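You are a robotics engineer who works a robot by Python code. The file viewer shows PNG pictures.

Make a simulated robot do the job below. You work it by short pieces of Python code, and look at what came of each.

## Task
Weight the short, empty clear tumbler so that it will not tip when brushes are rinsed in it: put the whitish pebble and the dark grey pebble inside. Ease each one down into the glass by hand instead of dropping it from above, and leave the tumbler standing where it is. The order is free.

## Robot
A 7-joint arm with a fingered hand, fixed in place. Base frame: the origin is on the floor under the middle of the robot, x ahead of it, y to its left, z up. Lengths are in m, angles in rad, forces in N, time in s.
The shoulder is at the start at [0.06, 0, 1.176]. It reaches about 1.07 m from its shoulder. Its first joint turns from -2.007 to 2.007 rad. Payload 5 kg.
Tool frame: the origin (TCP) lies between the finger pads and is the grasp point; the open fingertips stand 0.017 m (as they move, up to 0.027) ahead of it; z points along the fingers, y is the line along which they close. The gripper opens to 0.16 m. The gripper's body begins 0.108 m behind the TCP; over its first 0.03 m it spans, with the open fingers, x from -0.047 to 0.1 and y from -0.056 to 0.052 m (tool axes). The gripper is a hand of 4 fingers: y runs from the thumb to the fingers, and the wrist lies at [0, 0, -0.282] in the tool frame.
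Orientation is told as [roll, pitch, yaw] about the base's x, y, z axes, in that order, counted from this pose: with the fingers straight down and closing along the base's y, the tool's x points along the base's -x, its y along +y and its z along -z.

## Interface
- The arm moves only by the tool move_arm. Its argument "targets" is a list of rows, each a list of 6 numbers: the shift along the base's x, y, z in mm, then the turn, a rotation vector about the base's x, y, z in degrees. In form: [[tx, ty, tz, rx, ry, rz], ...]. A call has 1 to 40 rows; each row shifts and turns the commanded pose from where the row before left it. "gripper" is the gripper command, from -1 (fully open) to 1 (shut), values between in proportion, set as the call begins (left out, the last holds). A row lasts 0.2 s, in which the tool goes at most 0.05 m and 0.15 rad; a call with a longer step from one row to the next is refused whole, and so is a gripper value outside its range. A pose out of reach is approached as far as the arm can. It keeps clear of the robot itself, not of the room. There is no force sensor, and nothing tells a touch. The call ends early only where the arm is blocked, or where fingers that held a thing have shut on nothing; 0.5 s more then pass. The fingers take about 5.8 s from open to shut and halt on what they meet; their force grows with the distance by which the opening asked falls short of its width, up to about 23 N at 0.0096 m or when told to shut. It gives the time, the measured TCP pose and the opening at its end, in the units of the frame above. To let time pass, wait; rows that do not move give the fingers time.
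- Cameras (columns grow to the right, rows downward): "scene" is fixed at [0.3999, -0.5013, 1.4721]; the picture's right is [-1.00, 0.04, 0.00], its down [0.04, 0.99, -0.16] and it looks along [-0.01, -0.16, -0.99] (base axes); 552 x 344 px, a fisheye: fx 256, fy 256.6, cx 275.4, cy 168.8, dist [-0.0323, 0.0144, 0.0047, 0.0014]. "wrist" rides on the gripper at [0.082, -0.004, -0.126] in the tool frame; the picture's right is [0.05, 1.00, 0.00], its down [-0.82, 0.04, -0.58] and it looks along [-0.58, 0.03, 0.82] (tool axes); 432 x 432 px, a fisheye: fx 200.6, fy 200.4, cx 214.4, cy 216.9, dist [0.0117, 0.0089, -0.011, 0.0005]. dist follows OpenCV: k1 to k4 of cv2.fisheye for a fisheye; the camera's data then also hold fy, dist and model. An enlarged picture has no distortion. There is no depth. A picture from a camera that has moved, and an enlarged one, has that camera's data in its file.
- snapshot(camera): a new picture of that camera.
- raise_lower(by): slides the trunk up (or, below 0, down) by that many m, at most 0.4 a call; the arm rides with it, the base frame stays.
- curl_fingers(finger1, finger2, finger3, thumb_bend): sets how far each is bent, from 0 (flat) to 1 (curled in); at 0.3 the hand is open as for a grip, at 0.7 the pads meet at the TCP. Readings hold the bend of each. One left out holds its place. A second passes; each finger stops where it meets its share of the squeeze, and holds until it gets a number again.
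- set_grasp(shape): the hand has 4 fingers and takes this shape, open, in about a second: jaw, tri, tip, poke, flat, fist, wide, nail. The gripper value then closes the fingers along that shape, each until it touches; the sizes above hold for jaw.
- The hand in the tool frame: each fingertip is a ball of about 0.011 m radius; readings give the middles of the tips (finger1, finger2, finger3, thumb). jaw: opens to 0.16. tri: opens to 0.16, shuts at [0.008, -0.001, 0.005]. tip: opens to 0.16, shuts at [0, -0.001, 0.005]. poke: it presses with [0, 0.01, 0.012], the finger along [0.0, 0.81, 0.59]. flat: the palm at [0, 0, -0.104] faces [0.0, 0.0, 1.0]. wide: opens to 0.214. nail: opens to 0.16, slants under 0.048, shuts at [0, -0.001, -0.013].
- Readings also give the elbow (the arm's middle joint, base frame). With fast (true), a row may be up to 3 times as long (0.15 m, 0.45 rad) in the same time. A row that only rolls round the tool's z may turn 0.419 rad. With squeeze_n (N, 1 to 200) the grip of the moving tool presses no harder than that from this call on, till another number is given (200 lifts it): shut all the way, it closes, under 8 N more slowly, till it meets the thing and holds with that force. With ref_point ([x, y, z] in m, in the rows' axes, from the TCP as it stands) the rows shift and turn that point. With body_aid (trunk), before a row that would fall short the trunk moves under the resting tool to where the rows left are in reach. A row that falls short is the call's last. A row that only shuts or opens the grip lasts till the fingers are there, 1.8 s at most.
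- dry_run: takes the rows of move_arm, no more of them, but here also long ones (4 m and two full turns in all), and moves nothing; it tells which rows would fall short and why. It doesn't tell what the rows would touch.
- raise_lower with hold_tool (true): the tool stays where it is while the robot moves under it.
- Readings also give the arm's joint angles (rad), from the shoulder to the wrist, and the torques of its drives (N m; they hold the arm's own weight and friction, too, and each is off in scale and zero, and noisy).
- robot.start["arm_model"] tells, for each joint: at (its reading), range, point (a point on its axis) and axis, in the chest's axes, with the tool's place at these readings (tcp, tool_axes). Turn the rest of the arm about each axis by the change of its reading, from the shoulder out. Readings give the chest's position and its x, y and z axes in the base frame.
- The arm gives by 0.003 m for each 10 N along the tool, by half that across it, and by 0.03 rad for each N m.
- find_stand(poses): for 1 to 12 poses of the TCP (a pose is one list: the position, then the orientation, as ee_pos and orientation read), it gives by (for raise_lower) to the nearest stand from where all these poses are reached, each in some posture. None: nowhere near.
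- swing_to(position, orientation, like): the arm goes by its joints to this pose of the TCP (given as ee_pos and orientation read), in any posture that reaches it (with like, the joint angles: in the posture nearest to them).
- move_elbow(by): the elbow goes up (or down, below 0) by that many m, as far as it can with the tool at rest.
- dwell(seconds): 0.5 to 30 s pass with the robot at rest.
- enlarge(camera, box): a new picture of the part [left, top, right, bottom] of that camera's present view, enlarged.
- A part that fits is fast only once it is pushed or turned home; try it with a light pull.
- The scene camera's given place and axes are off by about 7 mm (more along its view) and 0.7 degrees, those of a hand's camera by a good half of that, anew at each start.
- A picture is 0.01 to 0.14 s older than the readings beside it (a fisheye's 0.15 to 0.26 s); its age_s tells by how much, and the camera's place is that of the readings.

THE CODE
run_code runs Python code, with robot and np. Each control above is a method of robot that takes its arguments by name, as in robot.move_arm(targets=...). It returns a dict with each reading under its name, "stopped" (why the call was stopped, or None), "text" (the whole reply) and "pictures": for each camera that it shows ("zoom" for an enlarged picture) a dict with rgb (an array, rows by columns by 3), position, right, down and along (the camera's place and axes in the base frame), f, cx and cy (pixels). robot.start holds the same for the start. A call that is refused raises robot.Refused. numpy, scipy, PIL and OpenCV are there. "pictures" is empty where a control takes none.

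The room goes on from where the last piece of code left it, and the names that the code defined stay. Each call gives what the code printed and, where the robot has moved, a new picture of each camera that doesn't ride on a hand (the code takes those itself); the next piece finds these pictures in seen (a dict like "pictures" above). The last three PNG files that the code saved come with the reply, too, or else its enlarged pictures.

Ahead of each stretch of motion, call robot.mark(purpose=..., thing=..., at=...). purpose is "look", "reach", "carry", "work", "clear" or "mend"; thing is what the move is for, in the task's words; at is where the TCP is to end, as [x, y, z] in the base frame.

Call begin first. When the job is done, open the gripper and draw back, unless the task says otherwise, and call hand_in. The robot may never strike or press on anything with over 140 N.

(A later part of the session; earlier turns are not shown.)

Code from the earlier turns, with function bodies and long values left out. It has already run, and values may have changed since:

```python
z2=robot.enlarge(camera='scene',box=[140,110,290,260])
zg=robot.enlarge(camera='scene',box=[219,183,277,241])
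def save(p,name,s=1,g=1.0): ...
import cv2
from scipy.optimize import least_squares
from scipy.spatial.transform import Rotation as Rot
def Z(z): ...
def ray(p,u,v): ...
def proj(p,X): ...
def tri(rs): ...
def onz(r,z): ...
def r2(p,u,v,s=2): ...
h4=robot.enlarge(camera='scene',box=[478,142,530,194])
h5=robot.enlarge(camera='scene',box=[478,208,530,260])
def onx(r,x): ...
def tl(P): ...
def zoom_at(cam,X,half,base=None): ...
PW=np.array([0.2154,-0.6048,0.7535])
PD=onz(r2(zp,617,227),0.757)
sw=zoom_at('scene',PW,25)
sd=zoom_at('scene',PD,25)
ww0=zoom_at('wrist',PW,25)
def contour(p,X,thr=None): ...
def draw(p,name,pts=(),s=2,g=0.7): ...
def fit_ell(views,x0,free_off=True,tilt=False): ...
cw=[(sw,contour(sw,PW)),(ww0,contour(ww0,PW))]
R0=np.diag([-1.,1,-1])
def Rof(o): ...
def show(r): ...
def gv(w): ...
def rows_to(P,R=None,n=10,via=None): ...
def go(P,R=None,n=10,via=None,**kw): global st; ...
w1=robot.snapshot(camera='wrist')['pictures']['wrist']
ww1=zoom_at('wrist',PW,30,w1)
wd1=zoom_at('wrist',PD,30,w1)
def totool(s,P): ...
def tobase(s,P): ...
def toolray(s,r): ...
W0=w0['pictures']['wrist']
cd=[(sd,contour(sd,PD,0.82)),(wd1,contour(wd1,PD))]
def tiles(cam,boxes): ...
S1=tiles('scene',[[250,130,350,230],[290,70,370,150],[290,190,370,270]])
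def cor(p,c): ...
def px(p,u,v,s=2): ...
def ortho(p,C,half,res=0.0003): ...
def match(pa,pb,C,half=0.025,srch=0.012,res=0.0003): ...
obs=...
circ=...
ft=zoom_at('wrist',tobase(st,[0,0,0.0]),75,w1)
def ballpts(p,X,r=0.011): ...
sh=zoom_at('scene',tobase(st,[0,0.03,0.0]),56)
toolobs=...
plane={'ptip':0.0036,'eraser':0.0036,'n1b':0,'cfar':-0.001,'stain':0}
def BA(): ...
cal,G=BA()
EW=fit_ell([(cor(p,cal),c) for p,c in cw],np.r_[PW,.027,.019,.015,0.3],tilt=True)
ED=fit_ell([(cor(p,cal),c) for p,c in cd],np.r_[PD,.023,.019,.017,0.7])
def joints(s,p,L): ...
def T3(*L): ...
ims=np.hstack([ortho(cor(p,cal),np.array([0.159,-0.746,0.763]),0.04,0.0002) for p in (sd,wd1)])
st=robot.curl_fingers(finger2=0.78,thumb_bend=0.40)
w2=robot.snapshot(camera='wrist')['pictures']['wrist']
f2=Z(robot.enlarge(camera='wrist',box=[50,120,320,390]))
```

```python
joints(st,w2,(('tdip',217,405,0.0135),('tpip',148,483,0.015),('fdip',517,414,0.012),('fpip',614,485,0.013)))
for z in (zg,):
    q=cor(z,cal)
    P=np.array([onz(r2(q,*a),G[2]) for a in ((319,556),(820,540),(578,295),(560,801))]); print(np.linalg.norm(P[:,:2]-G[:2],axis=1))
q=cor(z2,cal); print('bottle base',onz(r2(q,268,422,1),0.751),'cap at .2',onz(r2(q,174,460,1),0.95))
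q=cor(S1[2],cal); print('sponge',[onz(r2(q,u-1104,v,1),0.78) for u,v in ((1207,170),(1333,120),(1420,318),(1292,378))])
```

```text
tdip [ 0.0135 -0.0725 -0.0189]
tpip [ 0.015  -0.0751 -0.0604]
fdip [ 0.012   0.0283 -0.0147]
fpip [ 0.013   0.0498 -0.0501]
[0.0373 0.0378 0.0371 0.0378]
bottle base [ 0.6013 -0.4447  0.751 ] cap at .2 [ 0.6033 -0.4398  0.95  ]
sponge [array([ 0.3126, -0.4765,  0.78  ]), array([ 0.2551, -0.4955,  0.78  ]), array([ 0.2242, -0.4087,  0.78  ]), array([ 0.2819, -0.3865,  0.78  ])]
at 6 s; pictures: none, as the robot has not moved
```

```python
import time,os
print(os.cpu_count())
def outline(p,c,z): q=cor(p,cal); return np.array([onz(ray(q,u,v),z)[:2] for u,v in c])
def mkpeb(O,yaw,c=0.0155,cut=0.0105,n=1800):
    M=cv2.moments((O*1000).astype(np.float32)); C=np.array([M['m10'],M['m01']])/M['m00']/1000
    Q=(O-C)@Rot.from_euler('z',yaw).as_matrix()[:2,:2]
    ph=np.arctan2(Q[:,1],Q[:,0]); r=np.hypot(*Q.T)+0.0002
    B=lambda a: np.column_stack([np.ones_like(a)]+[f(k*a) for k in range(1,7) for f in (np.cos,np.sin)])
    co=np.linalg.lstsq(B(ph),r,rcond=None)[0]
    i=np.arange(n)+.5; z=1-2*i/n; a=np.pi*(1+5**.5)*i; rr=B(a)@co*np.sqrt(1-z*z)
    return C,np.c_[rr*np.cos(a),rr*np.sin(a),np.maximum(c*z,-cut)-0.001],Q
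OW=outline(sw,cw[0][1],0.7625); OD=outline(sd,cd[0][1],0.7615)
for O,ys in ((OW,(10,15,20,25,30)),(OD,(20,30,40,45,50,60))):
    for y in ys:
        C,V,Q=mkpeb(O,np.radians(y)); print(y,C,np.ptp(Q,axis=0),Q[Q[:,1].argmin()],Q[Q[:,1].argmax()])
RI,RB,DEP=0.0374,0.0325,0.081
def cr(a,b): return np.array([a[1]*b[2]-a[2]*b[1],a[2]*b[0]-a[0]*b[2],a[0]*b[1]-a[1]*b[0]])
TH=np.array([[0,0],[-0.004,0.0235],[-0.0163,0.062]]) # (y,up) of tip,DIP,PIP from the tip, hand upright
def thumb_pts(u,d,tilt,x=0):
    c,s=np.cos(np.radians(tilt)),np.sin(np.radians(tilt))
    return np.c_[np.full(3,x),u+TH[:,0]*c-TH[:,1]*s,-d+TH[:,0]*s+TH[:,1]*c]
def sim(V,path,p0,rot0,mu=0.5,mup=1.0,mut=0.5,err=(0,0,0),T=5.,verbose=False):
    m=0.075; I=m/5*np.array([.018**2+.014**2,.026**2+.014**2,.026**2+.018**2]); dt=5e-4;k=3000;cdm=12
    p=np.array(p0,float)+err; R=Rot.from_euler('x',rot0,degrees=True).as_matrix(); v=np.zeros(3);w=np.zeros(3); sp={}; g=np.zeros(3)
    path=np.array(path,float); ts=np.linspace(0.4,T-0.3,len(path)); vmax=0;Fm=0
    for it in range(int(T/dt)):
        t=it*dt; th=thumb_pts(*[np.interp(t,ts,path[:,j]) for j in range(3)])+err
        thv=(th-tho)/dt if it else th*0; tho=th
        W=V@R.T+p; cs=[]
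        for j in (0,1):
            e=th[j+1]-th[j]; s=np.clip((W-th[j])@e/(e@e),0,1); D=W-th[j]-np.outer(s,e); d2=np.einsum('ij,ij->i',D,D); i=d2.argmin(); d=d2[i]**.5
            if d<0.012: cs.append((j,W[i],D[i]/d,0.012-d,mup,thv[j]+s[i]*(thv[j+1]-thv[j])))
        Wg=W-g; r=np.hypot(Wg[:,0],Wg[:,1]); zc=np.minimum(Wg[:,2],-0.002); dr=r-(RI+0.002+zc*(RI-RB)/DEP); dz=Wg[:,2]-zc; dd=np.hypot(dr,dz)
        for j,mk in enumerate(MK):
            i=mk[dd[mk].argmin()]
            if dd[i]<0.002: n=np.array([Wg[i,0]/r[i]*dr[i],Wg[i,1]/r[i]*dr[i],dz[i]+0.06*abs(dr[i])]); cs.append((2+j,W[i],n/np.linalg.norm(n),0.002-dd[i],mu,0))
            i=mk[W[mk,2].argmin()]
            if W[i,2]<-DEP: cs.append((12+j,W[i],np.array([0,0,1.]),-DEP-W[i,2],mu,0))
        F=np.array([0,0,-9.81*m]);M=-w*2e-5;Fg=np.zeros(3); ns={}
        for key,P,n,pen,mm,vo in cs:
            a=P-p; vr=v+cr(w,a)-vo; vn=vr@n; N=max(0,k*pen-cdm*vn); s=sp.get(key,np.zeros(3))+vr*dt; s-=n*(s@n); f=-k*s-5*(vr-vn*n); fn=np.sqrt(f@f)
            if fn>mm*N: f*=mm*N/fn; s=-f/k
            ns[key]=s; f=f+N*n; F=F+f; M=M+cr(a,f)
            if key>=2: Fg-=f
        sp=ns; Fh=np.hypot(*Fg[:2]); lim=min(mut*(2-Fg[2]),0.066/max(p[2]+0.092,0.01))
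        if Fh>lim: g[:2]+=Fg[:2]/Fh*(Fh-lim)/30*dt
        v=v+F/m*dt; w=w+R@((R.T@M)/I)*dt; p=p+v*dt; R=cv2.Rodrigues(w*dt)[0]@R; vmax=max(vmax,-v[2])
        if verbose and it%600==599: print(round(t,1),p,'up',R[:,2].round(2),'long',R[:,0].round(2),'Fh %.2f'%Fh,'tip',th[0])
    return round(vmax,2),p.round(3),(g*1000).round(1)
def setV(V):
    global MK; MK=[np.where((V[:,0]*a>0)&(V[:,1]*b>0))[0] for a in (1,-1) for b in (1,-1)]
def nearclear(u,d,tilt):
    th=thumb_pts(u,d,tilt)[:,1:]; out=[]
    for j,(ra,rb) in enumerate(((0.012,0.0135),(0.0135,0.015))):
        for s in np.linspace(0,1,12):
            P=th[j]+s*(th[j+1]-th[j]); zc=min(P[1],0); out.append(np.hypot(P[0]+RI+zc*(RI-RB)/DEP,P[1]-zc)-(ra+s*(rb-ra)))
    return min(out)
path=[(-0.005,0.017,28),(-0.0035,0.027,19),(-0.0025,0.037,11),(-0.002,0.047,5),(-0.003,0.056,0),(-0.008,0.060,-5),(-0.013,0.062,-10),(-0.018,0.062,-14)]
print([round(nearclear(*q),4) for q in path])
C,VW,Q=mkpeb(OW,np.radians(22)); setV(VW)
t0=time.time(); print(sim(VW,path,[0,-0.005+0.030*np.cos(.55),-0.017+0.030*np.sin(.55)],33,verbose=True),time.time()-t0)
```

```text
2
10 [ 0.212  -0.6045] [0.0534 0.0377] [-0.0052 -0.0183] [0.0075 0.0194]
15 [ 0.212  -0.6045] [0.0534 0.0369] [-0.0013 -0.018 ] [0.0062 0.0188]
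20 [ 0.212  -0.6045] [0.0533 0.0363] [-0.0018 -0.018 ] [0.0022 0.0183]
25 [ 0.212  -0.6045] [0.0531 0.0362] [ 0.005  -0.0181] [0.003  0.0181]
30 [ 0.212  -0.6045] [0.0525 0.0364] [ 0.0034 -0.0184] [-0.003  0.018]
20 [ 0.1584 -0.7463] [0.0489 0.0419] [-0.0047 -0.0216] [-0.003   0.0203]
30 [ 0.1584 -0.7463] [0.0497 0.0415] [-0.0034 -0.021 ] [-0.0003  0.0206]
40 [ 0.1584 -0.7463] [0.0498 0.0409] [-0.0027 -0.0204] [0.002  0.0205]
45 [ 0.1584 -0.7463] [0.0501 0.0409] [-0.0007 -0.0203] [-0.0032  0.0206]
50 [ 0.1584 -0.7463] [0.0501 0.041 ] [-0.0006 -0.0201] [-0.0014  0.0208]
60 [ 0.1584 -0.7463] [0.0488 0.0411] [ 0.0033 -0.0199] [-0.0047  0.0212]
[np.float64(-0.0001), np.float64(0.0002), np.float64(0.0017), np.float64(0.0031), np.float64(0.0041), np.float64(0.0038), np.float64(0.0042), np.float64(0.0036)]
0.3 [-0.0002  0.0197 -0.0006] up [-0.02 -0.59  0.8 ] long [ 1.   -0.    0.02] Fh 0.69 tip [ 0.    -0.005 -0.017]
0.6 [-0.0001  0.0195 -0.0027] up [-0.01 -0.65  0.76] long [ 1.   -0.    0.01] Fh 0.36 tip [ 0.     -0.0045 -0.0202]
0.9 [-0.0001  0.0194 -0.0065] up [-0.   -0.71  0.7 ] long [1. 0. 0.] Fh 0.34 tip [ 0.     -0.0038 -0.0251]
1.2 [-0.      0.0194 -0.0101] up [ 0.01 -0.77  0.64] long [ 1.    0.01 -0.01] Fh 0.34 tip [ 0.     -0.0032 -0.03  ]
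1.5 [ 0.      0.0194 -0.0134] up [ 0.02 -0.82  0.57] long [ 1.    0.02 -0.02] Fh 0.36 tip [ 0.     -0.0027 -0.0349]
1.8 [ 0.0001  0.0194 -0.0167] up [ 0.04 -0.88  0.48] long [ 1.    0.02 -0.03] Fh 0.35 tip [ 0.     -0.0024 -0.0398]
2.1 [ 0.0001  0.0194 -0.0198] up [ 0.04 -0.92  0.38] long [ 1.    0.03 -0.04] Fh 0.40 tip [ 0.     -0.0021 -0.0447]
2.4 [ 0.      0.0193 -0.0227] up [ 0.04 -0.96  0.28] long [ 1.    0.03 -0.03] Fh 0.44 tip [ 0.     -0.0023 -0.0493]
2.7 [-0.      0.0191 -0.0255] up [ 0.03 -0.98  0.18] long [ 1.    0.03 -0.01] Fh 0.53 tip [ 0.     -0.0027 -0.0537]
3.0 [ 0.      0.0188 -0.0294] up [ 0.04 -0.97  0.24] long [ 1.    0.03 -0.03] Fh 0.52 tip [ 0.     -0.0042 -0.0569]
3.3 [ 0.0001  0.0183 -0.0347] up [ 0.05 -0.89  0.45] long [ 1.    0.02 -0.07] Fh 0.47 tip [ 0.     -0.0066 -0.0589]
3.6 [ 0.0001  0.0175 -0.0392] up [ 0.05 -0.78  0.62] long [ 1.    0.01 -0.07] Fh 0.44 tip [ 0.     -0.009  -0.0604]
3.9 [ 0.0001  0.0166 -0.044 ] up [ 0.04 -0.61  0.79] long [ 1.   -0.01 -0.05] Fh 0.50 tip [ 0.     -0.0115 -0.0614]
4.2 [ 0.      0.0156 -0.0507] up [ 0.   -0.3   0.95] long [ 1.   -0.02 -0.01] Fh 0.52 tip [ 0.     -0.0139 -0.062 ]
4.5 [ 0.0019  0.0128 -0.0695] up [ 0. -0.  1.] long [ 0.96 -0.28 -0.  ] Fh 0.49 tip [ 0.     -0.0164 -0.062 ]
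4.8 [ 0.002   0.0127 -0.0696] up [-0. -0.  1.] long [ 0.96 -0.28  0.  ] Fh 0.01 tip [ 0.    -0.018 -0.062]
(np.float64(0.17), array([ 0.002,  0.013, -0.07 ]), array([-0. ,  0.4,  0. ])) 3.095249652862549
at 6 s; pictures: none, as the robot has not moved
```

```python
path=[(-0.005,0.0165,24),(-0.003,0.027,15),(-0.002,0.037,9),(-0.002,0.047,4),(-0.003,0.056,0),(-0.008,0.060,-5),(-0.013,0.062,-10),(-0.018,0.062,-14)]
print([round(float(nearclear(*q)),4) for q in path])
a=np.radians(27); p0=[0,-0.005+0.0295*np.cos(a),-0.0165+0.0295*np.sin(a)]
for kw in (dict(mu=.2),dict(mu=.3,mut=.3),dict(mu=1.0,mut=1),dict(mu=.8,mup=.8),dict(mu=.5,mup=.5),dict(err=(0,-0.003,0)),dict(err=(0,-0.005,0)),dict(err=(0.003,-0.002,0)),dict(err=(0,-0.003,0),mu=.3)):
    kw.setdefault('err',(0,-0.0012,0))
    print(kw,sim(VW,path,p0,29,T=4,**kw))
```

```text
[0.0027, 0.0035, 0.0039, 0.0041, 0.0041, 0.0038, 0.0042, 0.0036]
{'mu': 0.2, 'err': (0, -0.0012, 0)} (np.float64(0.12), array([ 0.004,  0.012, -0.07 ]), array([-0.1,  0.9,  0. ]))
{'mu': 0.3, 'mut': 0.3, 'err': (0, -0.0012, 0)} (np.float64(0.14), array([ 0.003,  0.013, -0.07 ]), array([0.1, 1.7, 0. ]))
{'mu': 1.0, 'mut': 1, 'err': (0, -0.0012, 0)} (np.float64(0.3), array([-0.003,  0.008, -0.064]), array([0.2, 1.7, 0. ]))
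{'mu': 0.8, 'mup': 0.8, 'err': (0, -0.0012, 0)} (np.float64(0.27), array([-0.004,  0.009, -0.064]), array([0.2, 1.7, 0. ]))
{'mu': 0.5, 'mup': 0.5, 'err': (0, -0.0012, 0)} (np.float64(0.42), array([ 0.008,  0.007, -0.063]), array([0.3, 2.6, 0. ]))
{'err': (0, -0.003, 0)} (np.float64(0.18), array([ 0.008,  0.008, -0.07 ]), array([0., 0., 0.]))
{'err': (0, -0.005, 0)} (np.float64(0.23), array([ 0.007,  0.011, -0.07 ]), array([-0.1,  0.7,  0. ]))
{'err': (0.003, -0.002, 0)} (np.float64(0.08), array([-0.01 ,  0.007, -0.063]), array([0.3, 2.6, 0. ]))
{'err': (0, -0.003, 0), 'mu': 0.3} (np.float64(0.14), array([ 0.005,  0.011, -0.07 ]), array([-0. ,  0.1,  0. ]))
at 6 s; pictures: none, as the robot has not moved
```

```python
def Rry(roll,yaw,pitch=0): return Rof(np.radians([roll,pitch,yaw]))
def axes(yaw): a=np.radians(yaw); return np.array([np.cos(a),np.sin(a),0]),np.array([-np.sin(a),np.cos(a),0])
FT=np.array([0,0.001,-0.0037]); ZT=0.751
yaw=22; ex,ey=axes(yaw); Rp=Rry(-5.5,yaw)
Fw=np.r_[0.212,-0.6045,ZT+0.016]+ex*0.0015+ey*(0.0182+0.0105+0.0005)
Ppick=Fw-Rp@FT; print(Ppick,Ppick+Rp@[0,-0.057,0.0045])
robot.mark(purpose='reach',thing='whitish pebble',at=Ppick.tolist())
go(Ppick+[0,0,0.03],Rp,n=8,via=[Ppick+[-0.005,0,0.08]],squeeze_n=5)
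w3=robot.snapshot(camera='wrist')['pictures']['wrist']
PW=np.array([0.212,-0.6045,0.7625])
ww3=zoom_at('wrist',PW,70,w3); q=cor(ww3,cal)
Wm=VW@Rot.from_euler('z',22,degrees=True).as_matrix().T+PW
def hull(uv): return cv2.convexHull(uv.astype(np.float32))[:,0,:]
draw(ww3,'a.png',[hull(proj(q,Wm))]+[ballpts(q,tobase(st,st['fingertips'][i])) for i in (1,3)]); save(w3,'b.png',2,0.7)
```

```text
[ 0.203  -0.5781  0.7634] [ 0.2244 -0.6311  0.7644]
{'time': 8.6, 'ee_pos': [0.204, -0.5777, 0.7947], 'orientation': [-0.089, -0.005, 0.387], 'width': 0.1891, 'bend': [0.02, 0.78, 0.02, 0.4], 'fingertips': [[0.0294, 0.1251, -0.0155], [0.0007, -0.0066, -0.0059], [-0.0302, 0.1246, -0.0151], [0.0001, -0.0762, 0.0047]], 'joint angles': [1.011, 0.956, -0.433, 1.682, 0.541, 0.663, 2.292], 'stopped': None}
at 9 s; pictures: scene, a.png, b.png
```

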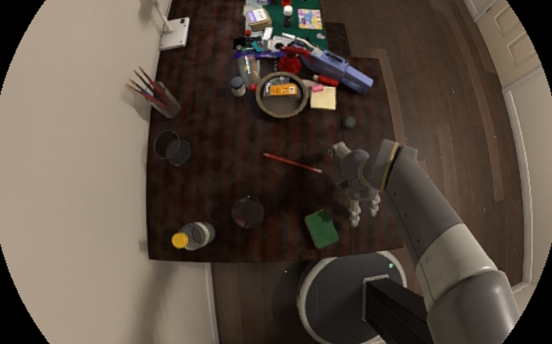

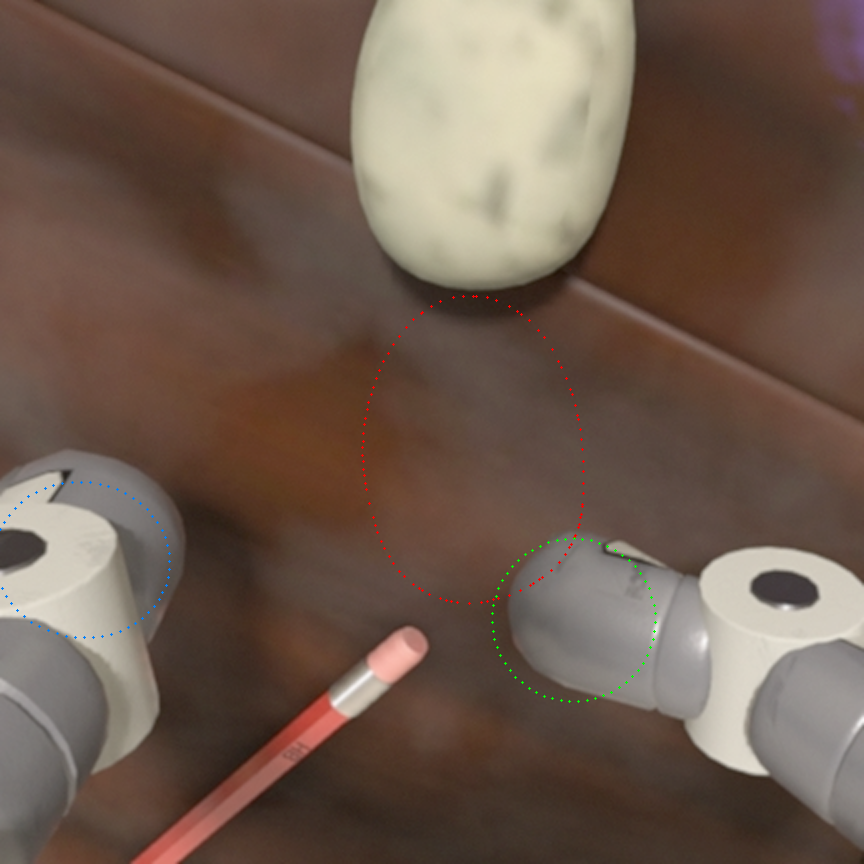

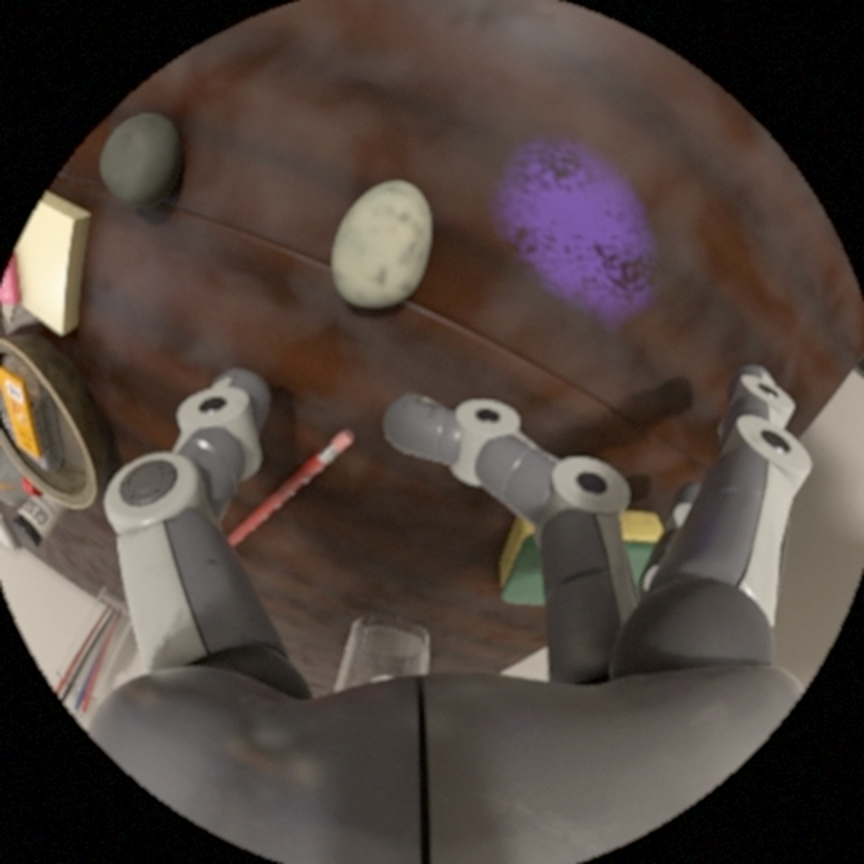

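```python
w3=robot.snapshot(camera='wrist')['pictures']['wrist']; q=cor(w3,cal)
PW=onz(r2(q,383,244),0.7625); print('white',PW,'eraser',onz(r2(cor(ww3,cal),412,643),0.7547),'dark',onz(r2(q,141,161),0.7615))
ww3b=zoom_at('wrist',PW,50,w3); sw3=zoom_at('scene',PW,40); sg3=Z(robot.enlarge(camera='scene',box=[219,183,277,241])); wd3=zoom_at('wrist',np.array([0.1584,-0.7463,0.7615]),36,w3)
draw(ww3b,'a.png',[contour(ww3b,PW)[::4]]); save({'rgb':np.hstack([sw3['rgb'],sg3['rgb'],Z(zg)['rgb']])},'b.png',1,0.7); draw(wd3,'c.png')
```

```text
white [ 0.1588 -0.621   0.7625] eraser [ 0.258  -0.6019  0.7547] dark [ 0.1582 -0.7451  0.7615]
at 9 s; pictures: a.png, b.png, c.png
```

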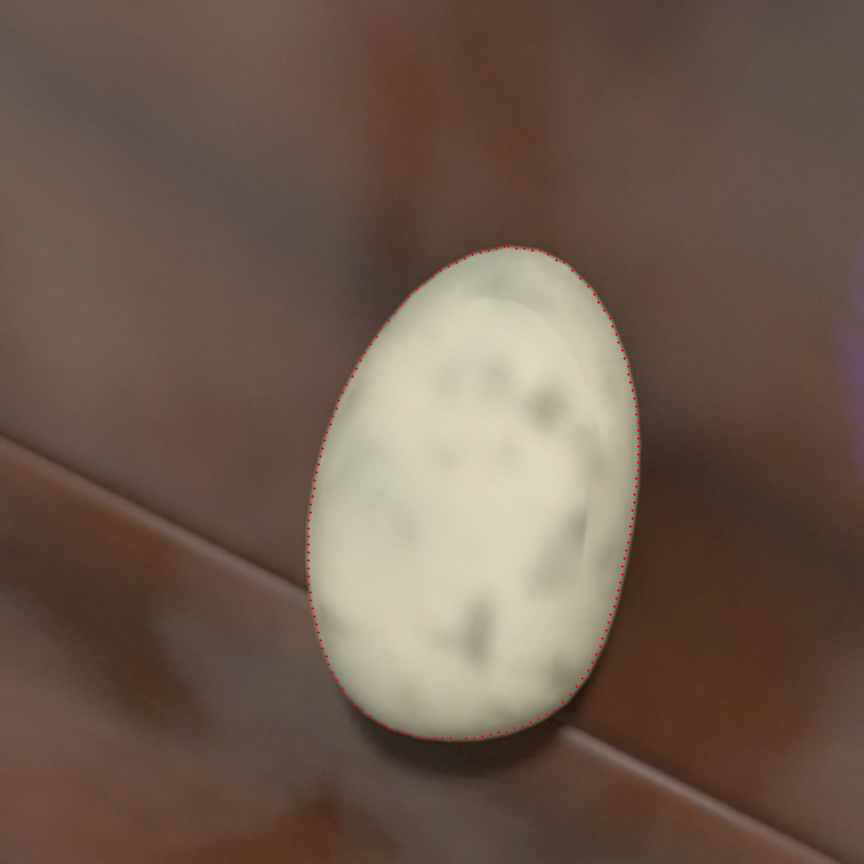

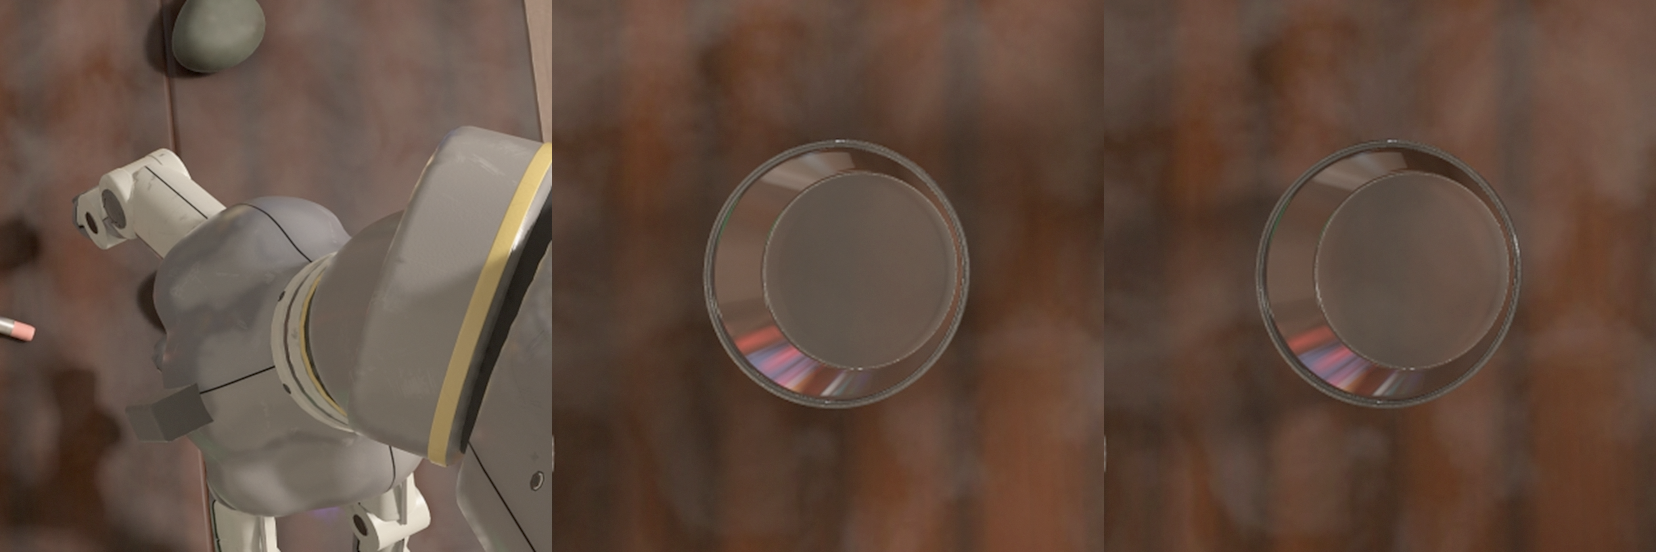

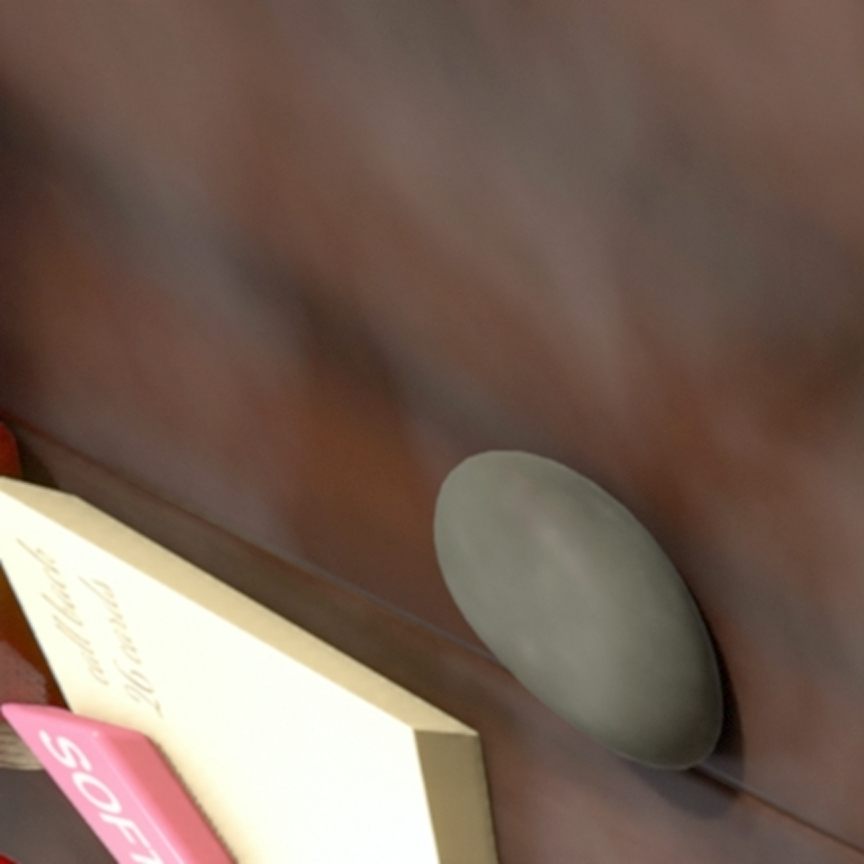

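```python
def fitpose(V,views,x0):
    vs=[]
    for p,c in views:
        q=cor(p,cal); D=np.array([ray(q,u,v)[1] for u,v in c]); m=D.mean(0); m/=np.linalg.norm(m); a=np.cross(m,[0,1,0]); a/=np.linalg.norm(a); b=np.cross(m,a)
        t=np.linspace(0,2*np.pi,48,endpoint=False); U=np.outer(np.cos(t),a)+np.outer(np.sin(t),b)
        vs.append((q['position'],m,U,((D@U.T)/(D@m)[:,None]).max(0)))
    def res(x):
        W=V@Rot.from_euler('z',x[2]).as_matrix().T+[x[0],x[1],x0[3]]; o=[]
        for pos,m,U,h in vs: D=W-pos; o+=list((((D@U.T)/(D@m)[:,None]).max(0)-h)*(D@m).mean())
        return np.array(o)
    s=least_squares(res,x0[:3],x_scale=[.001,.001,.05],diff_step=1e-4); return s.x,np.degrees(s.x[2]),s.fun.mean(),s.fun.std()
print(fitpose(VW,cw,[0.212,-0.6045,0.38,0.7625]))
print(fitpose(VW,[(ww3b,contour(ww3b,PW))],[PW[0],PW[1],0.38,0.7625]))
q=cor(ww3b,cal); A=np.array([[0.2177,-0.5973],[0.2052,-0.595],[0.1953,-0.6046]]); B=np.array([onz(r2(q,u,v),z)[:2] for u,v,z in ((478,635,.7742),(562,555,.773),(544,406,.7735))]); print(B-A)
joints(st,w3,(('tdip',212,404,0.0135),('tpip',147,483,0.015),('fdip',488,415,0.012),('fpip',591,482,0.013),('ttip',238,399,0),('ftip',412,422,0)))
joints(st,ww3,(('ttip',93,541,0),('ftip',585,608,0)))
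cd.append((wd3,contour(wd3,np.array([0.1584,-0.7463,0.7615]))))
print(fit_ell([(cor(p,cal),c) for p,c in cd],np.r_[PD,.023,.019,.017,0.7]))
for cc in (0.0155,0.018):
    C,VD,Q=mkpeb(OD,np.radians(43),c=cc); print(fitpose(VD,cd[1:],[0.1584,-0.7463,0.75,0.7625]))
```

```text
(array([ 0.2118, -0.6044,  0.3592]), np.float64(20.58074487226123), np.float64(-7.711712508570238e-05), np.float64(0.0003896679665990258))
(array([ 0.1605, -0.6207,  0.1026]), np.float64(5.87938436945748), np.float64(8.111956204560742e-05), np.float64(0.0001232769547165988))
[[-0.0499 -0.0176]
 [-0.0488 -0.0147]
 [-0.0509 -0.0122]]
tdip [ 0.0135 -0.0759 -0.0147]
tpip [ 0.015  -0.0766 -0.0578]
fdip [ 0.012   0.0194 -0.0128]
fpip [ 0.013   0.0447 -0.0463]
ttip [ 0.     -0.0794  0.0113]
ftip [ 0.     -0.0057 -0.001 ]
ttip [ 0.     -0.0773  0.0101]
ftip [ 0.     -0.0052 -0.0019]
(array([ 0.1584, -0.7466,  0.7612,  0.0229,  0.0203,  0.017 ,  0.492 ,
       -0.    , -0.    ,  0.    , -0.0002,  0.0001, -0.0007, -0.0008,
       -0.001 ,  0.0006,  0.001 ,  0.001 ]), np.float64(0.0007331025720759818))
(array([ 0.1587, -0.7461,  0.5549]), np.float64(31.794527997080344), np.float64(0.0005183375204730975), np.float64(0.0010557418073338203))
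(array([ 0.1586, -0.746 ,  0.5578]), np.float64(31.960376219230056), np.float64(0.0008721701208106005), np.float64(0.0009424439918188165))
at 9 s; pictures: none, as the robot has not moved
```

```python
CAMP=totool(robot.start,W0['position']); CAMA=Rof(robot.start['orientation']).T@np.c_[W0['right'],W0['down'],W0['along']]
def settle():
    global st
    r=robot.snapshot(camera='wrist'); w=r['pictures']['wrist']
    if 'ee_pos' in r: st={k:v for k,v in r.items() if k!='pictures'}
    else:
        R=Rot.from_matrix(np.c_[w['right'],w['down'],w['along']]@CAMA.T).as_matrix(); st=dict(st)
        st['ee_pos']=(w['position']-R@CAMP).round(4).tolist(); st['orientation']=Rot.from_matrix(R@R0.T).as_euler('xyz').round(4).tolist()
    print('now',st['ee_pos'],np.degrees(st['orientation']).round(2),'ee_pos' in r)
    return w
settle()
FT=np.array([0,-0.006,-0.006])
yaw=7; ex,ey=axes(yaw); Rp=Rry(-5.5,yaw); PW=np.array([0.1605,-0.6207,0.7625])
Fw=np.r_[PW[:2],ZT+0.0180]+ex*0.0015+ey*(0.0182+0.0105)
Ppick=Fw-Rp@FT; print(Ppick,Ppick+Rp@[0,-0.0637,0.0045],Ppick+Rp@[0.03,0.125,-0.0153])
robot.mark(purpose='reach',thing='whitish pebble',at=Ppick.tolist())
go(Ppick,Rp,n=8,via=[Ppick+[0,0.003,0.032],Ppick+[0,0.002,0.02]])
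```

```text
now [0.2043, -0.5771, 0.792] [-5.08 -0.19 22.18] False
[ 0.1578 -0.5867  0.7625] [ 0.1656 -0.65    0.7641] [ 0.1127 -0.4654  0.7657]
{'time': 10.4, 'ee_pos': [0.1569, -0.5876, 0.7634], 'orientation': [-0.101, -0.004, 0.124], 'width': 0.189, 'bend': [0.02, 0.78, 0.02, 0.4], 'fingertips': [[0.0294, 0.1251, -0.0155], [0.0007, -0.0066, -0.0059], [-0.0302, 0.1246, -0.0151], [0.0001, -0.0762, 0.0047]], 'joint angles': [1.061, 1.025, -0.457, 1.672, 0.649, 0.618, 2.428], 'stopped': None}
at 10 s; pictures: scene
```

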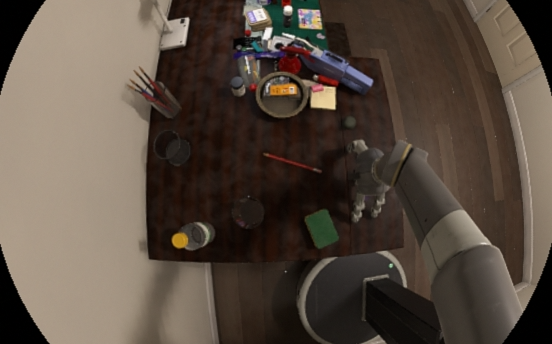

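```python
w4=settle(); ww4=zoom_at('wrist',PW,70,w4); q=cor(ww4,cal)
Wm=VW@Rot.from_euler('z',6,degrees=True).as_matrix().T+PW
draw(ww4,'a.png',[hull(proj(q,Wm))]+[ballpts(q,tobase(st,st['fingertips'][i])) for i in (1,3)]); save(w4,'b.png',2,0.7)
```

```text
now [0.1577, -0.587, 0.7634] [-5.82 -0.08  7.18] False
at 10 s; pictures: a.png, b.png
```

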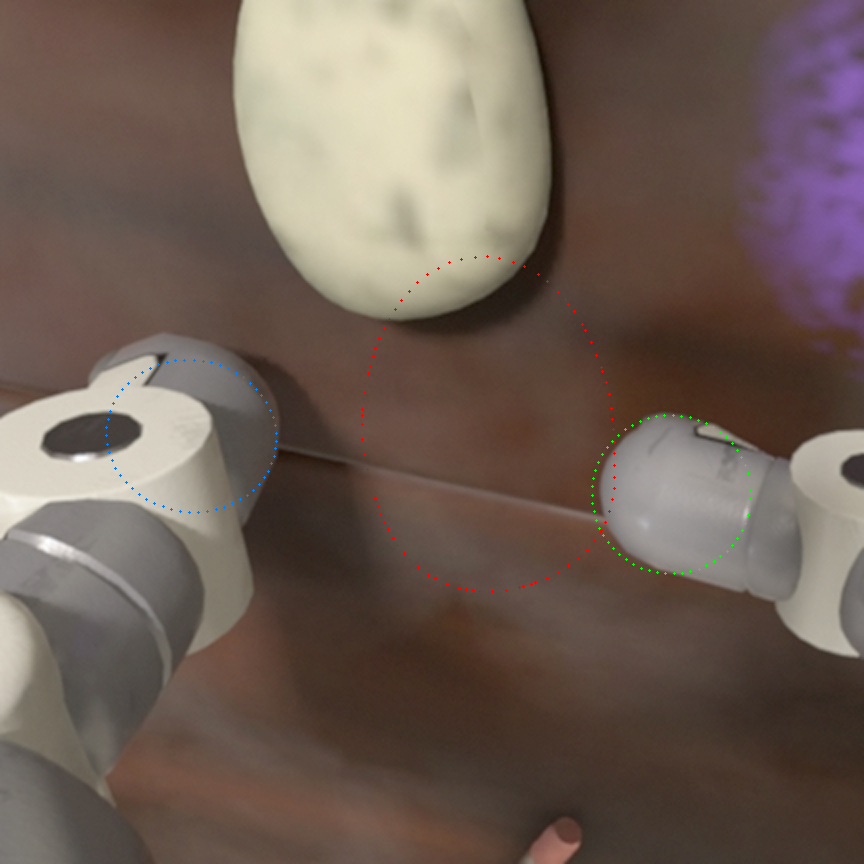

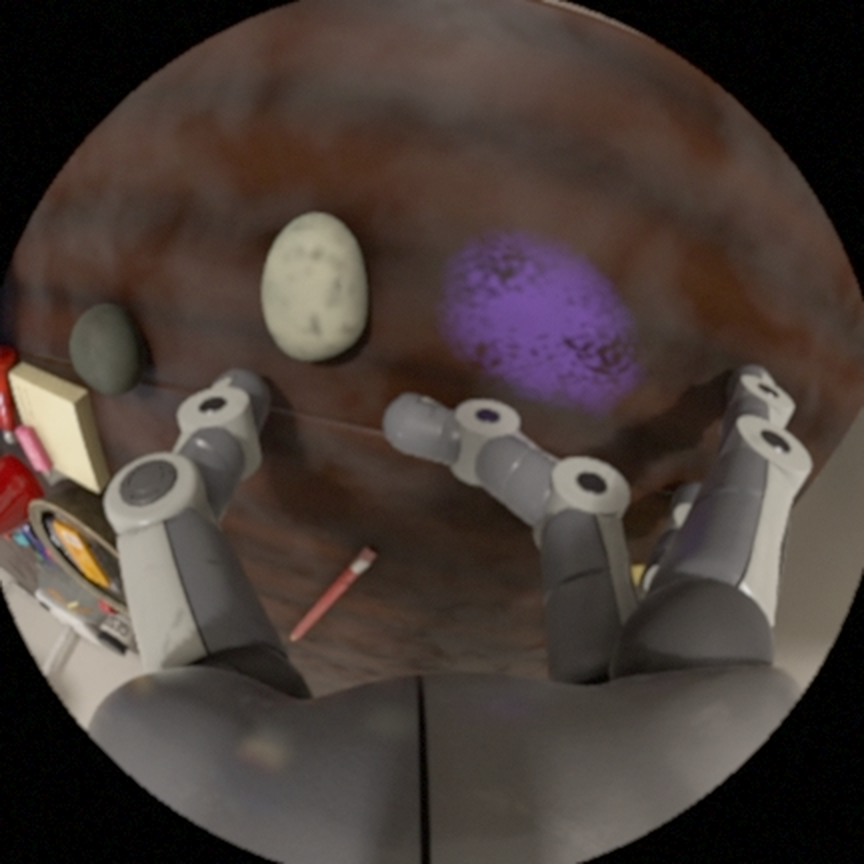

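```python
w4=settle(); q=cor(w4,cal)
PW=onz(r2(q,315,287),0.7625); print(PW,'dark',onz(r2(q,106,348),0.7615))
ww4b=zoom_at('wrist',PW,56,w4); c=contour(ww4b,PW)
fp=fitpose(VW,[(ww4b,c)],[PW[0],PW[1],0.2,0.7625]); print(fp)
Wm=VW@Rot.from_euler('z',fp[0][2]).as_matrix().T+np.r_[fp[0][:2],0.7625]
draw(ww4b,'a.png',[c[::4],hull(proj(cor(ww4b,cal),Wm))])
```

```text
now [0.1577, -0.587, 0.7634] [-5.82 -0.08  7.18] False
[ 0.1152 -0.6341  0.7625] dark [ 0.1549 -0.7454  0.7615]
(array([ 0.1174, -0.6346,  0.088 ]), np.float64(5.040724774358857), np.float64(-4.701355649788109e-05), np.float64(0.00021962296185020971))
at 10 s; pictures: a.png
```

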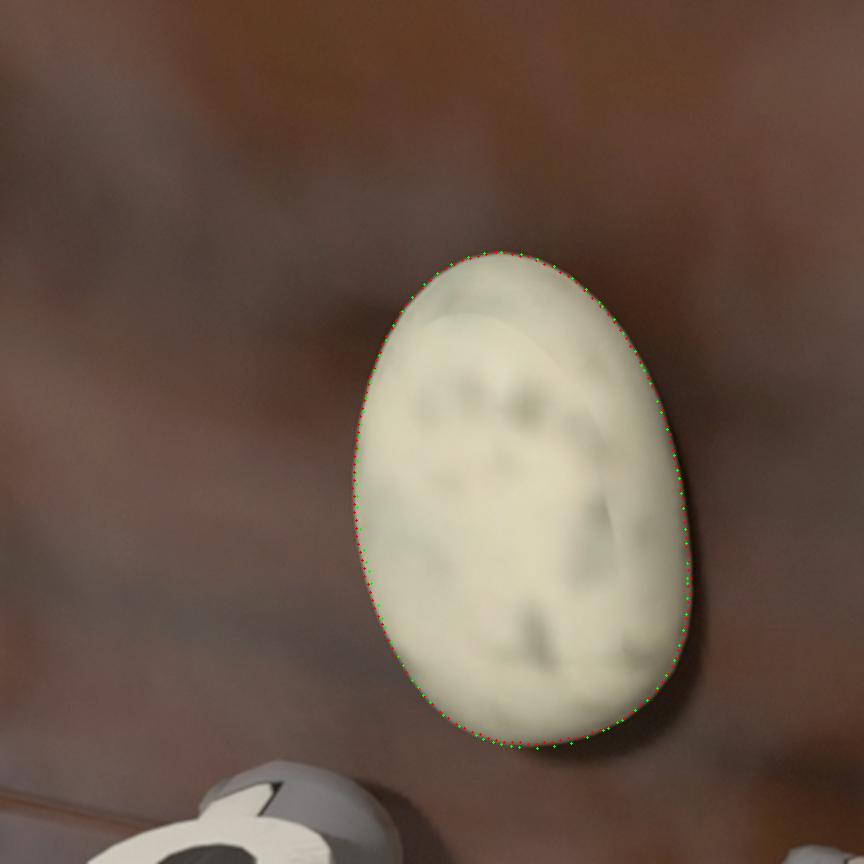

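```python
PW=np.r_[fp[0][:2],0.7625]
yaw=6; ex,ey=axes(yaw); Rp=Rry(-5.5,yaw)
Fw=np.r_[PW[:2],ZT+0.0183]+ex*0.0015+ey*(0.0182+0.0105+0.0007)
Ppick=Fw-Rp@FT; print(Ppick)
robot.mark(purpose='reach',thing='whitish pebble',at=Ppick.tolist())
go(Ppick,Rp,n=6,via=[Ppick+ex*0.012+ey*0.005+[0,0,0.006]])
w5=settle(); ww5=zoom_at('wrist',PW,70,w5); q=cor(ww5,cal)
draw(ww5,'a.png',[hull(proj(q,Wm))]+[ballpts(q,tobase(st,st['fingertips'][i])) for i in (1,3)]); save(w5,'b.png',2,0.7)
```

```text
[ 0.1152 -0.5998  0.7628]
{'time': 12.0, 'ee_pos': [0.1144, -0.5994, 0.7627], 'orientation': [-0.098, 0.004, 0.099], 'width': 0.189, 'bend': [0.02, 0.78, 0.02, 0.4], 'fingertips': [[0.0294, 0.1251, -0.0155], [0.0007, -0.0066, -0.0059], [-0.0302, 0.1246, -0.0151], [0.0001, -0.0762, 0.0047]], 'joint angles': [1.127, 1.044, -0.473, 1.641, 0.644, 0.642, 2.381], 'stopped': None}
now [0.1141, -0.6003, 0.7613] [-5.73  0.37  5.83] False
at 12 s; pictures: scene, a.png, b.png
```

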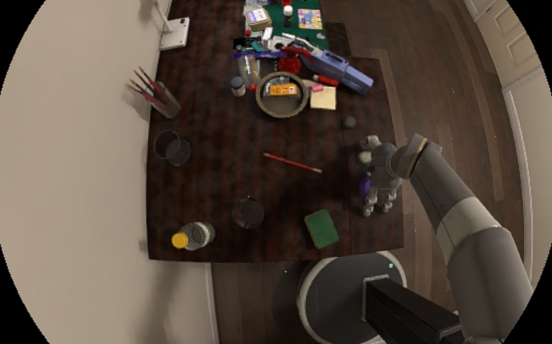

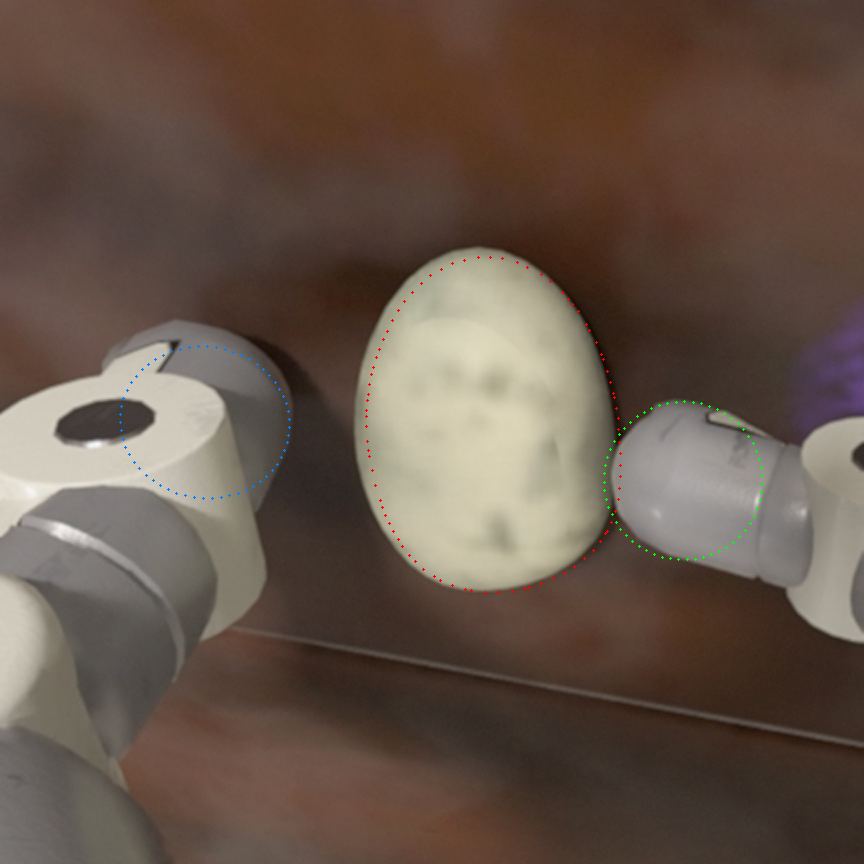

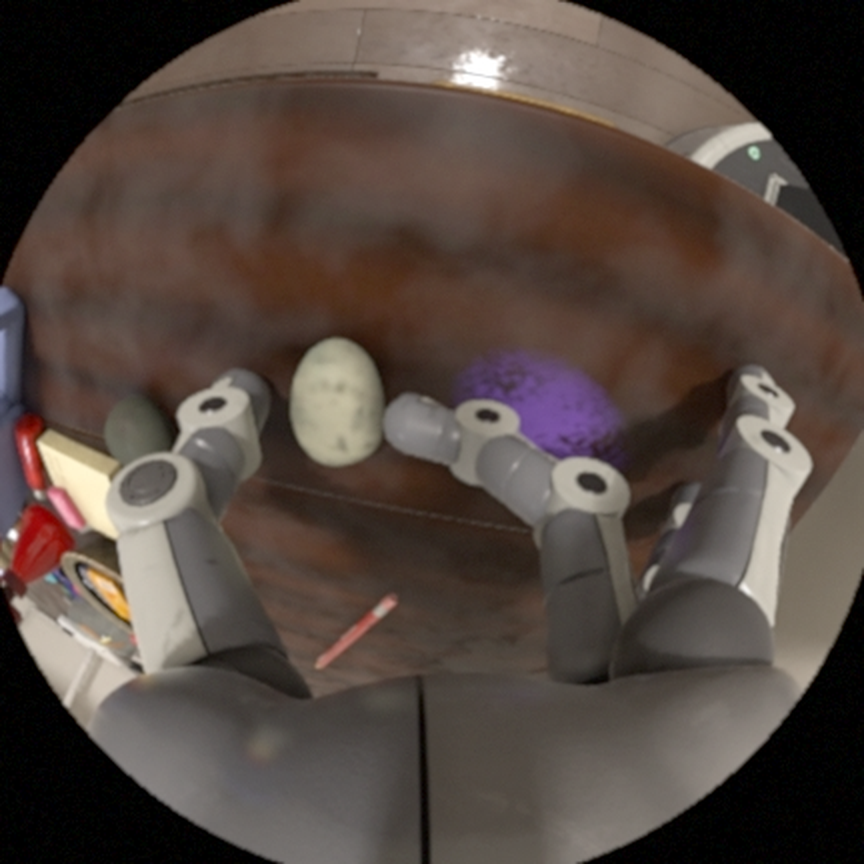

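```python
st=robot.curl_fingers(thumb_bend=0.49); show(st); print(st['text'])
w6=settle(); ww6=zoom_at('wrist',PW,70,w6); q=cor(ww6,cal)
draw(ww6,'a.png',[hull(proj(q,Wm))]+[ballpts(q,tobase(st,st['fingertips'][i])) for i in (1,3)])
```

```text
{'time': 13.3, 'ee_pos': [0.1144, -0.5995, 0.7625], 'orientation': [-0.099, 0.004, 0.1], 'width': 0.1773, 'bend': [0.02, 0.78, 0.02, 0.48], 'fingertips': [[0.0294, 0.1251, -0.0155], [0.0007, -0.0066, -0.0059], [-0.0302, 0.1246, -0.0151], [-0.0002, -0.0637, 0.0055]], 'joint angles': [1.127, 1.044, -0.473, 1.641, 0.644, 0.641, 2.382], 'stopped': None}
time: 13.3
ee_pos: [0.1144, -0.5995, 0.7625]
orientation: [-0.099, 0.004, 0.1]
width: 0.1773
shape: fingers
bend: [0.02, 0.78, 0.02, 0.48]
fingertips: [[0.0294, 0.1251, -0.0155], [0.0007, -0.0066, -0.0059], [-0.0302, 0.1246, -0.0151], [-0.0002, -0.0637, 0.0055]]
joint angles: [1.127, 1.044, -0.473, 1.641, 0.644, 0.641, 2.382]
joint torques: [1.22, -27.0, -5.77, -6.02, 0.3, -0.01, 0.19]
elbow: [0.1945, -0.3258, 1.3389]
trunk travel left (down, up): [-0.785, 0.205]
chest position: [0.0, -0.0008, 1.1766]
chest axes: [[1.0, 0.0, 0.0], [0.0, 1.0, 0.0002], [0.0, -0.0002, 1.0]]
now [0.1143, -0.6004, 0.7612] [-5.78  0.39  5.82] False
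at 14 s; pictures: scene, a.png
```

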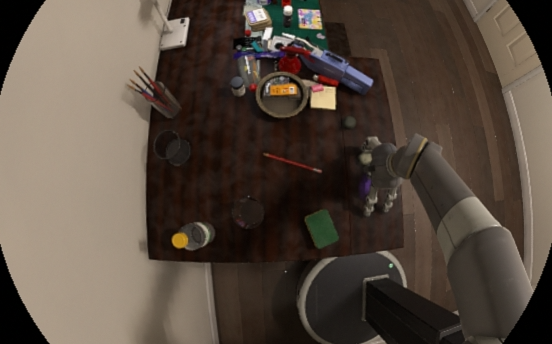

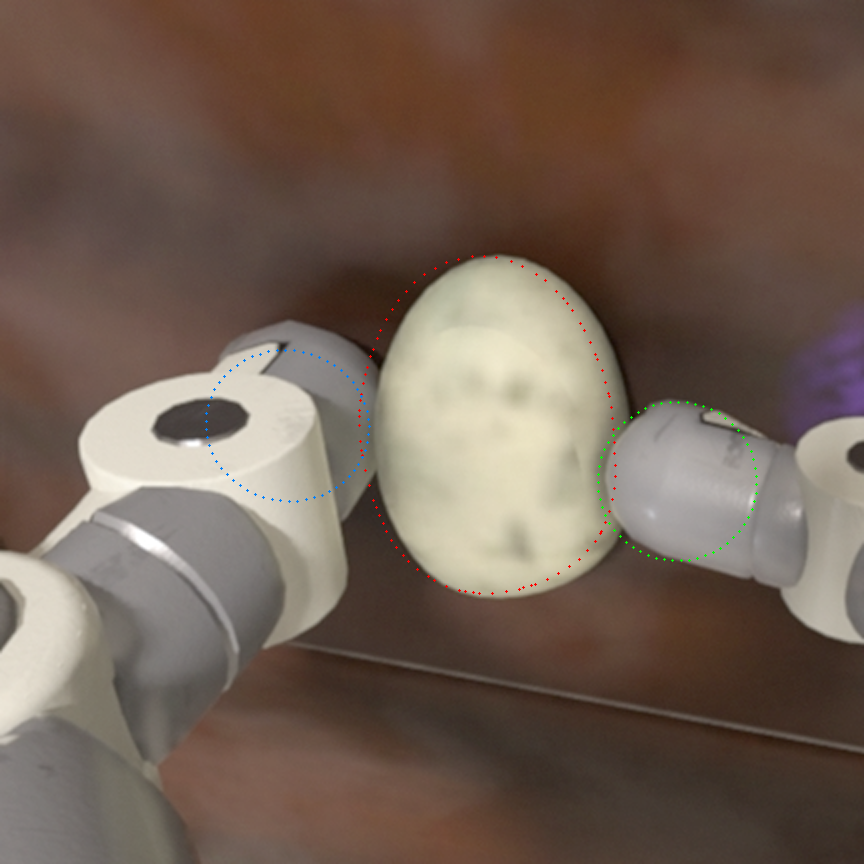

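```python
cmdP=np.array([0.1145,-0.6000,0.7624]); cmdR=Rry(-5.7,5.8,0.25)
from math import comb
def send(poses,**kw):
    global cmdP,cmdR,st
    rows=[];p,R=cmdP,cmdR
    for P,Rn in poses:
        rows.append(list((P-p)*1000)+list(Rot.from_matrix(Rn@R.T).as_rotvec(degrees=True))); p,R=P,Rn
    st=robot.move_arm(targets=[[float(a) for a in r] for r in rows],**kw); cmdP,cmdR=np.array(p),R
    show(st); print('cmd',cmdP,Rot.from_matrix(cmdR@R0.T).as_euler('xyz',degrees=True))
def curve(P,R,n,via=(),p0=None,Ra=None):
    p0=cmdP if p0 is None else p0; Ra=cmdR if Ra is None else Ra
    rv=Rot.from_matrix(R@Ra.T).as_rotvec(); t=np.linspace(0,1,n+1)[1:]; s=0.35*t+0.65*(3*t**2-2*t**3)
    cp=[p0]+[np.array(v,float) for v in via]+[np.array(P,float)]; m=len(cp)-1
    return [(sum(comb(m,i)*a**i*(1-a)**(m-i)*cp[i] for i in range(m+1)),Rot.from_rotvec(rv*a).as_matrix()@Ra) for a in s]
TT=np.array([0,-0.0637,0.005]); GC=np.array([G[0],G[1],G[2]])
def gpose(u,d,tilt,yaw,x=0):
    ex,ey=axes(yaw); R=Rry(tilt,yaw); return GC+ex*x+ey*u-[0,0,d]-R@TT,R
for yw in (6,-20,25):
    ps=[gpose(-0.012,-0.03,25,yw),gpose(-0.008,0.018,25,yw),gpose(-0.003,0.056,5,yw),gpose(-0.018,0.062,-9,yw),gpose(-0.018,-0.04,-9,yw)]
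    rows=[];p,R=cmdP,cmdR
    for P,Rn in ps: rows.append([float(a) for a in list((P-p)*1000)+list(Rot.from_matrix(Rn@R.T).as_rotvec(degrees=True))]); p,R=P,Rn
    print(yw,robot.dry_run(targets=rows)['text'])
box=[100,135,240,275]
g0=Z(robot.enlarge(camera='wrist',box=box))
robot.mark(purpose='carry',thing='whitish pebble',at=gpose(-0.008,0.018,25,6)[0].tolist())
send(curve(cmdP+[0.004,0.001,0.025],Rry(-4,6),4))
w7=settle(); g1=Z(robot.enlarge(camera='wrist',box=box))
save({'rgb':np.hstack([g0['rgb'],g1['rgb']])},'a.png',2,0.8)
```

```text
6 every row is in reach
fingertips at the last pose, as now bent (base frame): [[0.416, -0.33, 0.873], [0.459, -0.457, 0.885], [0.475, -0.324, 0.874], [0.465, -0.512, 0.881]]
-20 every row is in reach
fingertips at the last pose, as now bent (base frame): [[0.494, -0.326, 0.873], [0.477, -0.459, 0.885], [0.55, -0.347, 0.874], [0.458, -0.511, 0.881]]
25 every row is in reach
fingertips at the last pose, as now bent (base frame): [[0.364, -0.355, 0.873], [0.446, -0.461, 0.885], [0.418, -0.33, 0.874], [0.469, -0.511, 0.881]]
{'time': 14.9, 'ee_pos': [0.1185, -0.5989, 0.7876], 'orientation': [-0.068, 0.0, 0.1], 'width': 0.1675, 'bend': [0.02, 0.78, 0.02, 0.49], 'fingertips': [[0.0294, 0.1251, -0.0155], [0.0005, -0.0058, -0.0069], [-0.0302, 0.1246, -0.0151], [0.0004, -0.0543, 0.004]], 'joint angles': [1.094, 1.012, -0.517, 1.632, 0.581, 0.738, 2.402], 'stopped': None}
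cmd [ 0.1185 -0.599   0.7874] [-4.  0.  6.]
now [0.1199, -0.5995, 0.788] [-4.09  0.14  5.75] False
at 15 s; pictures: scene, a.png
```

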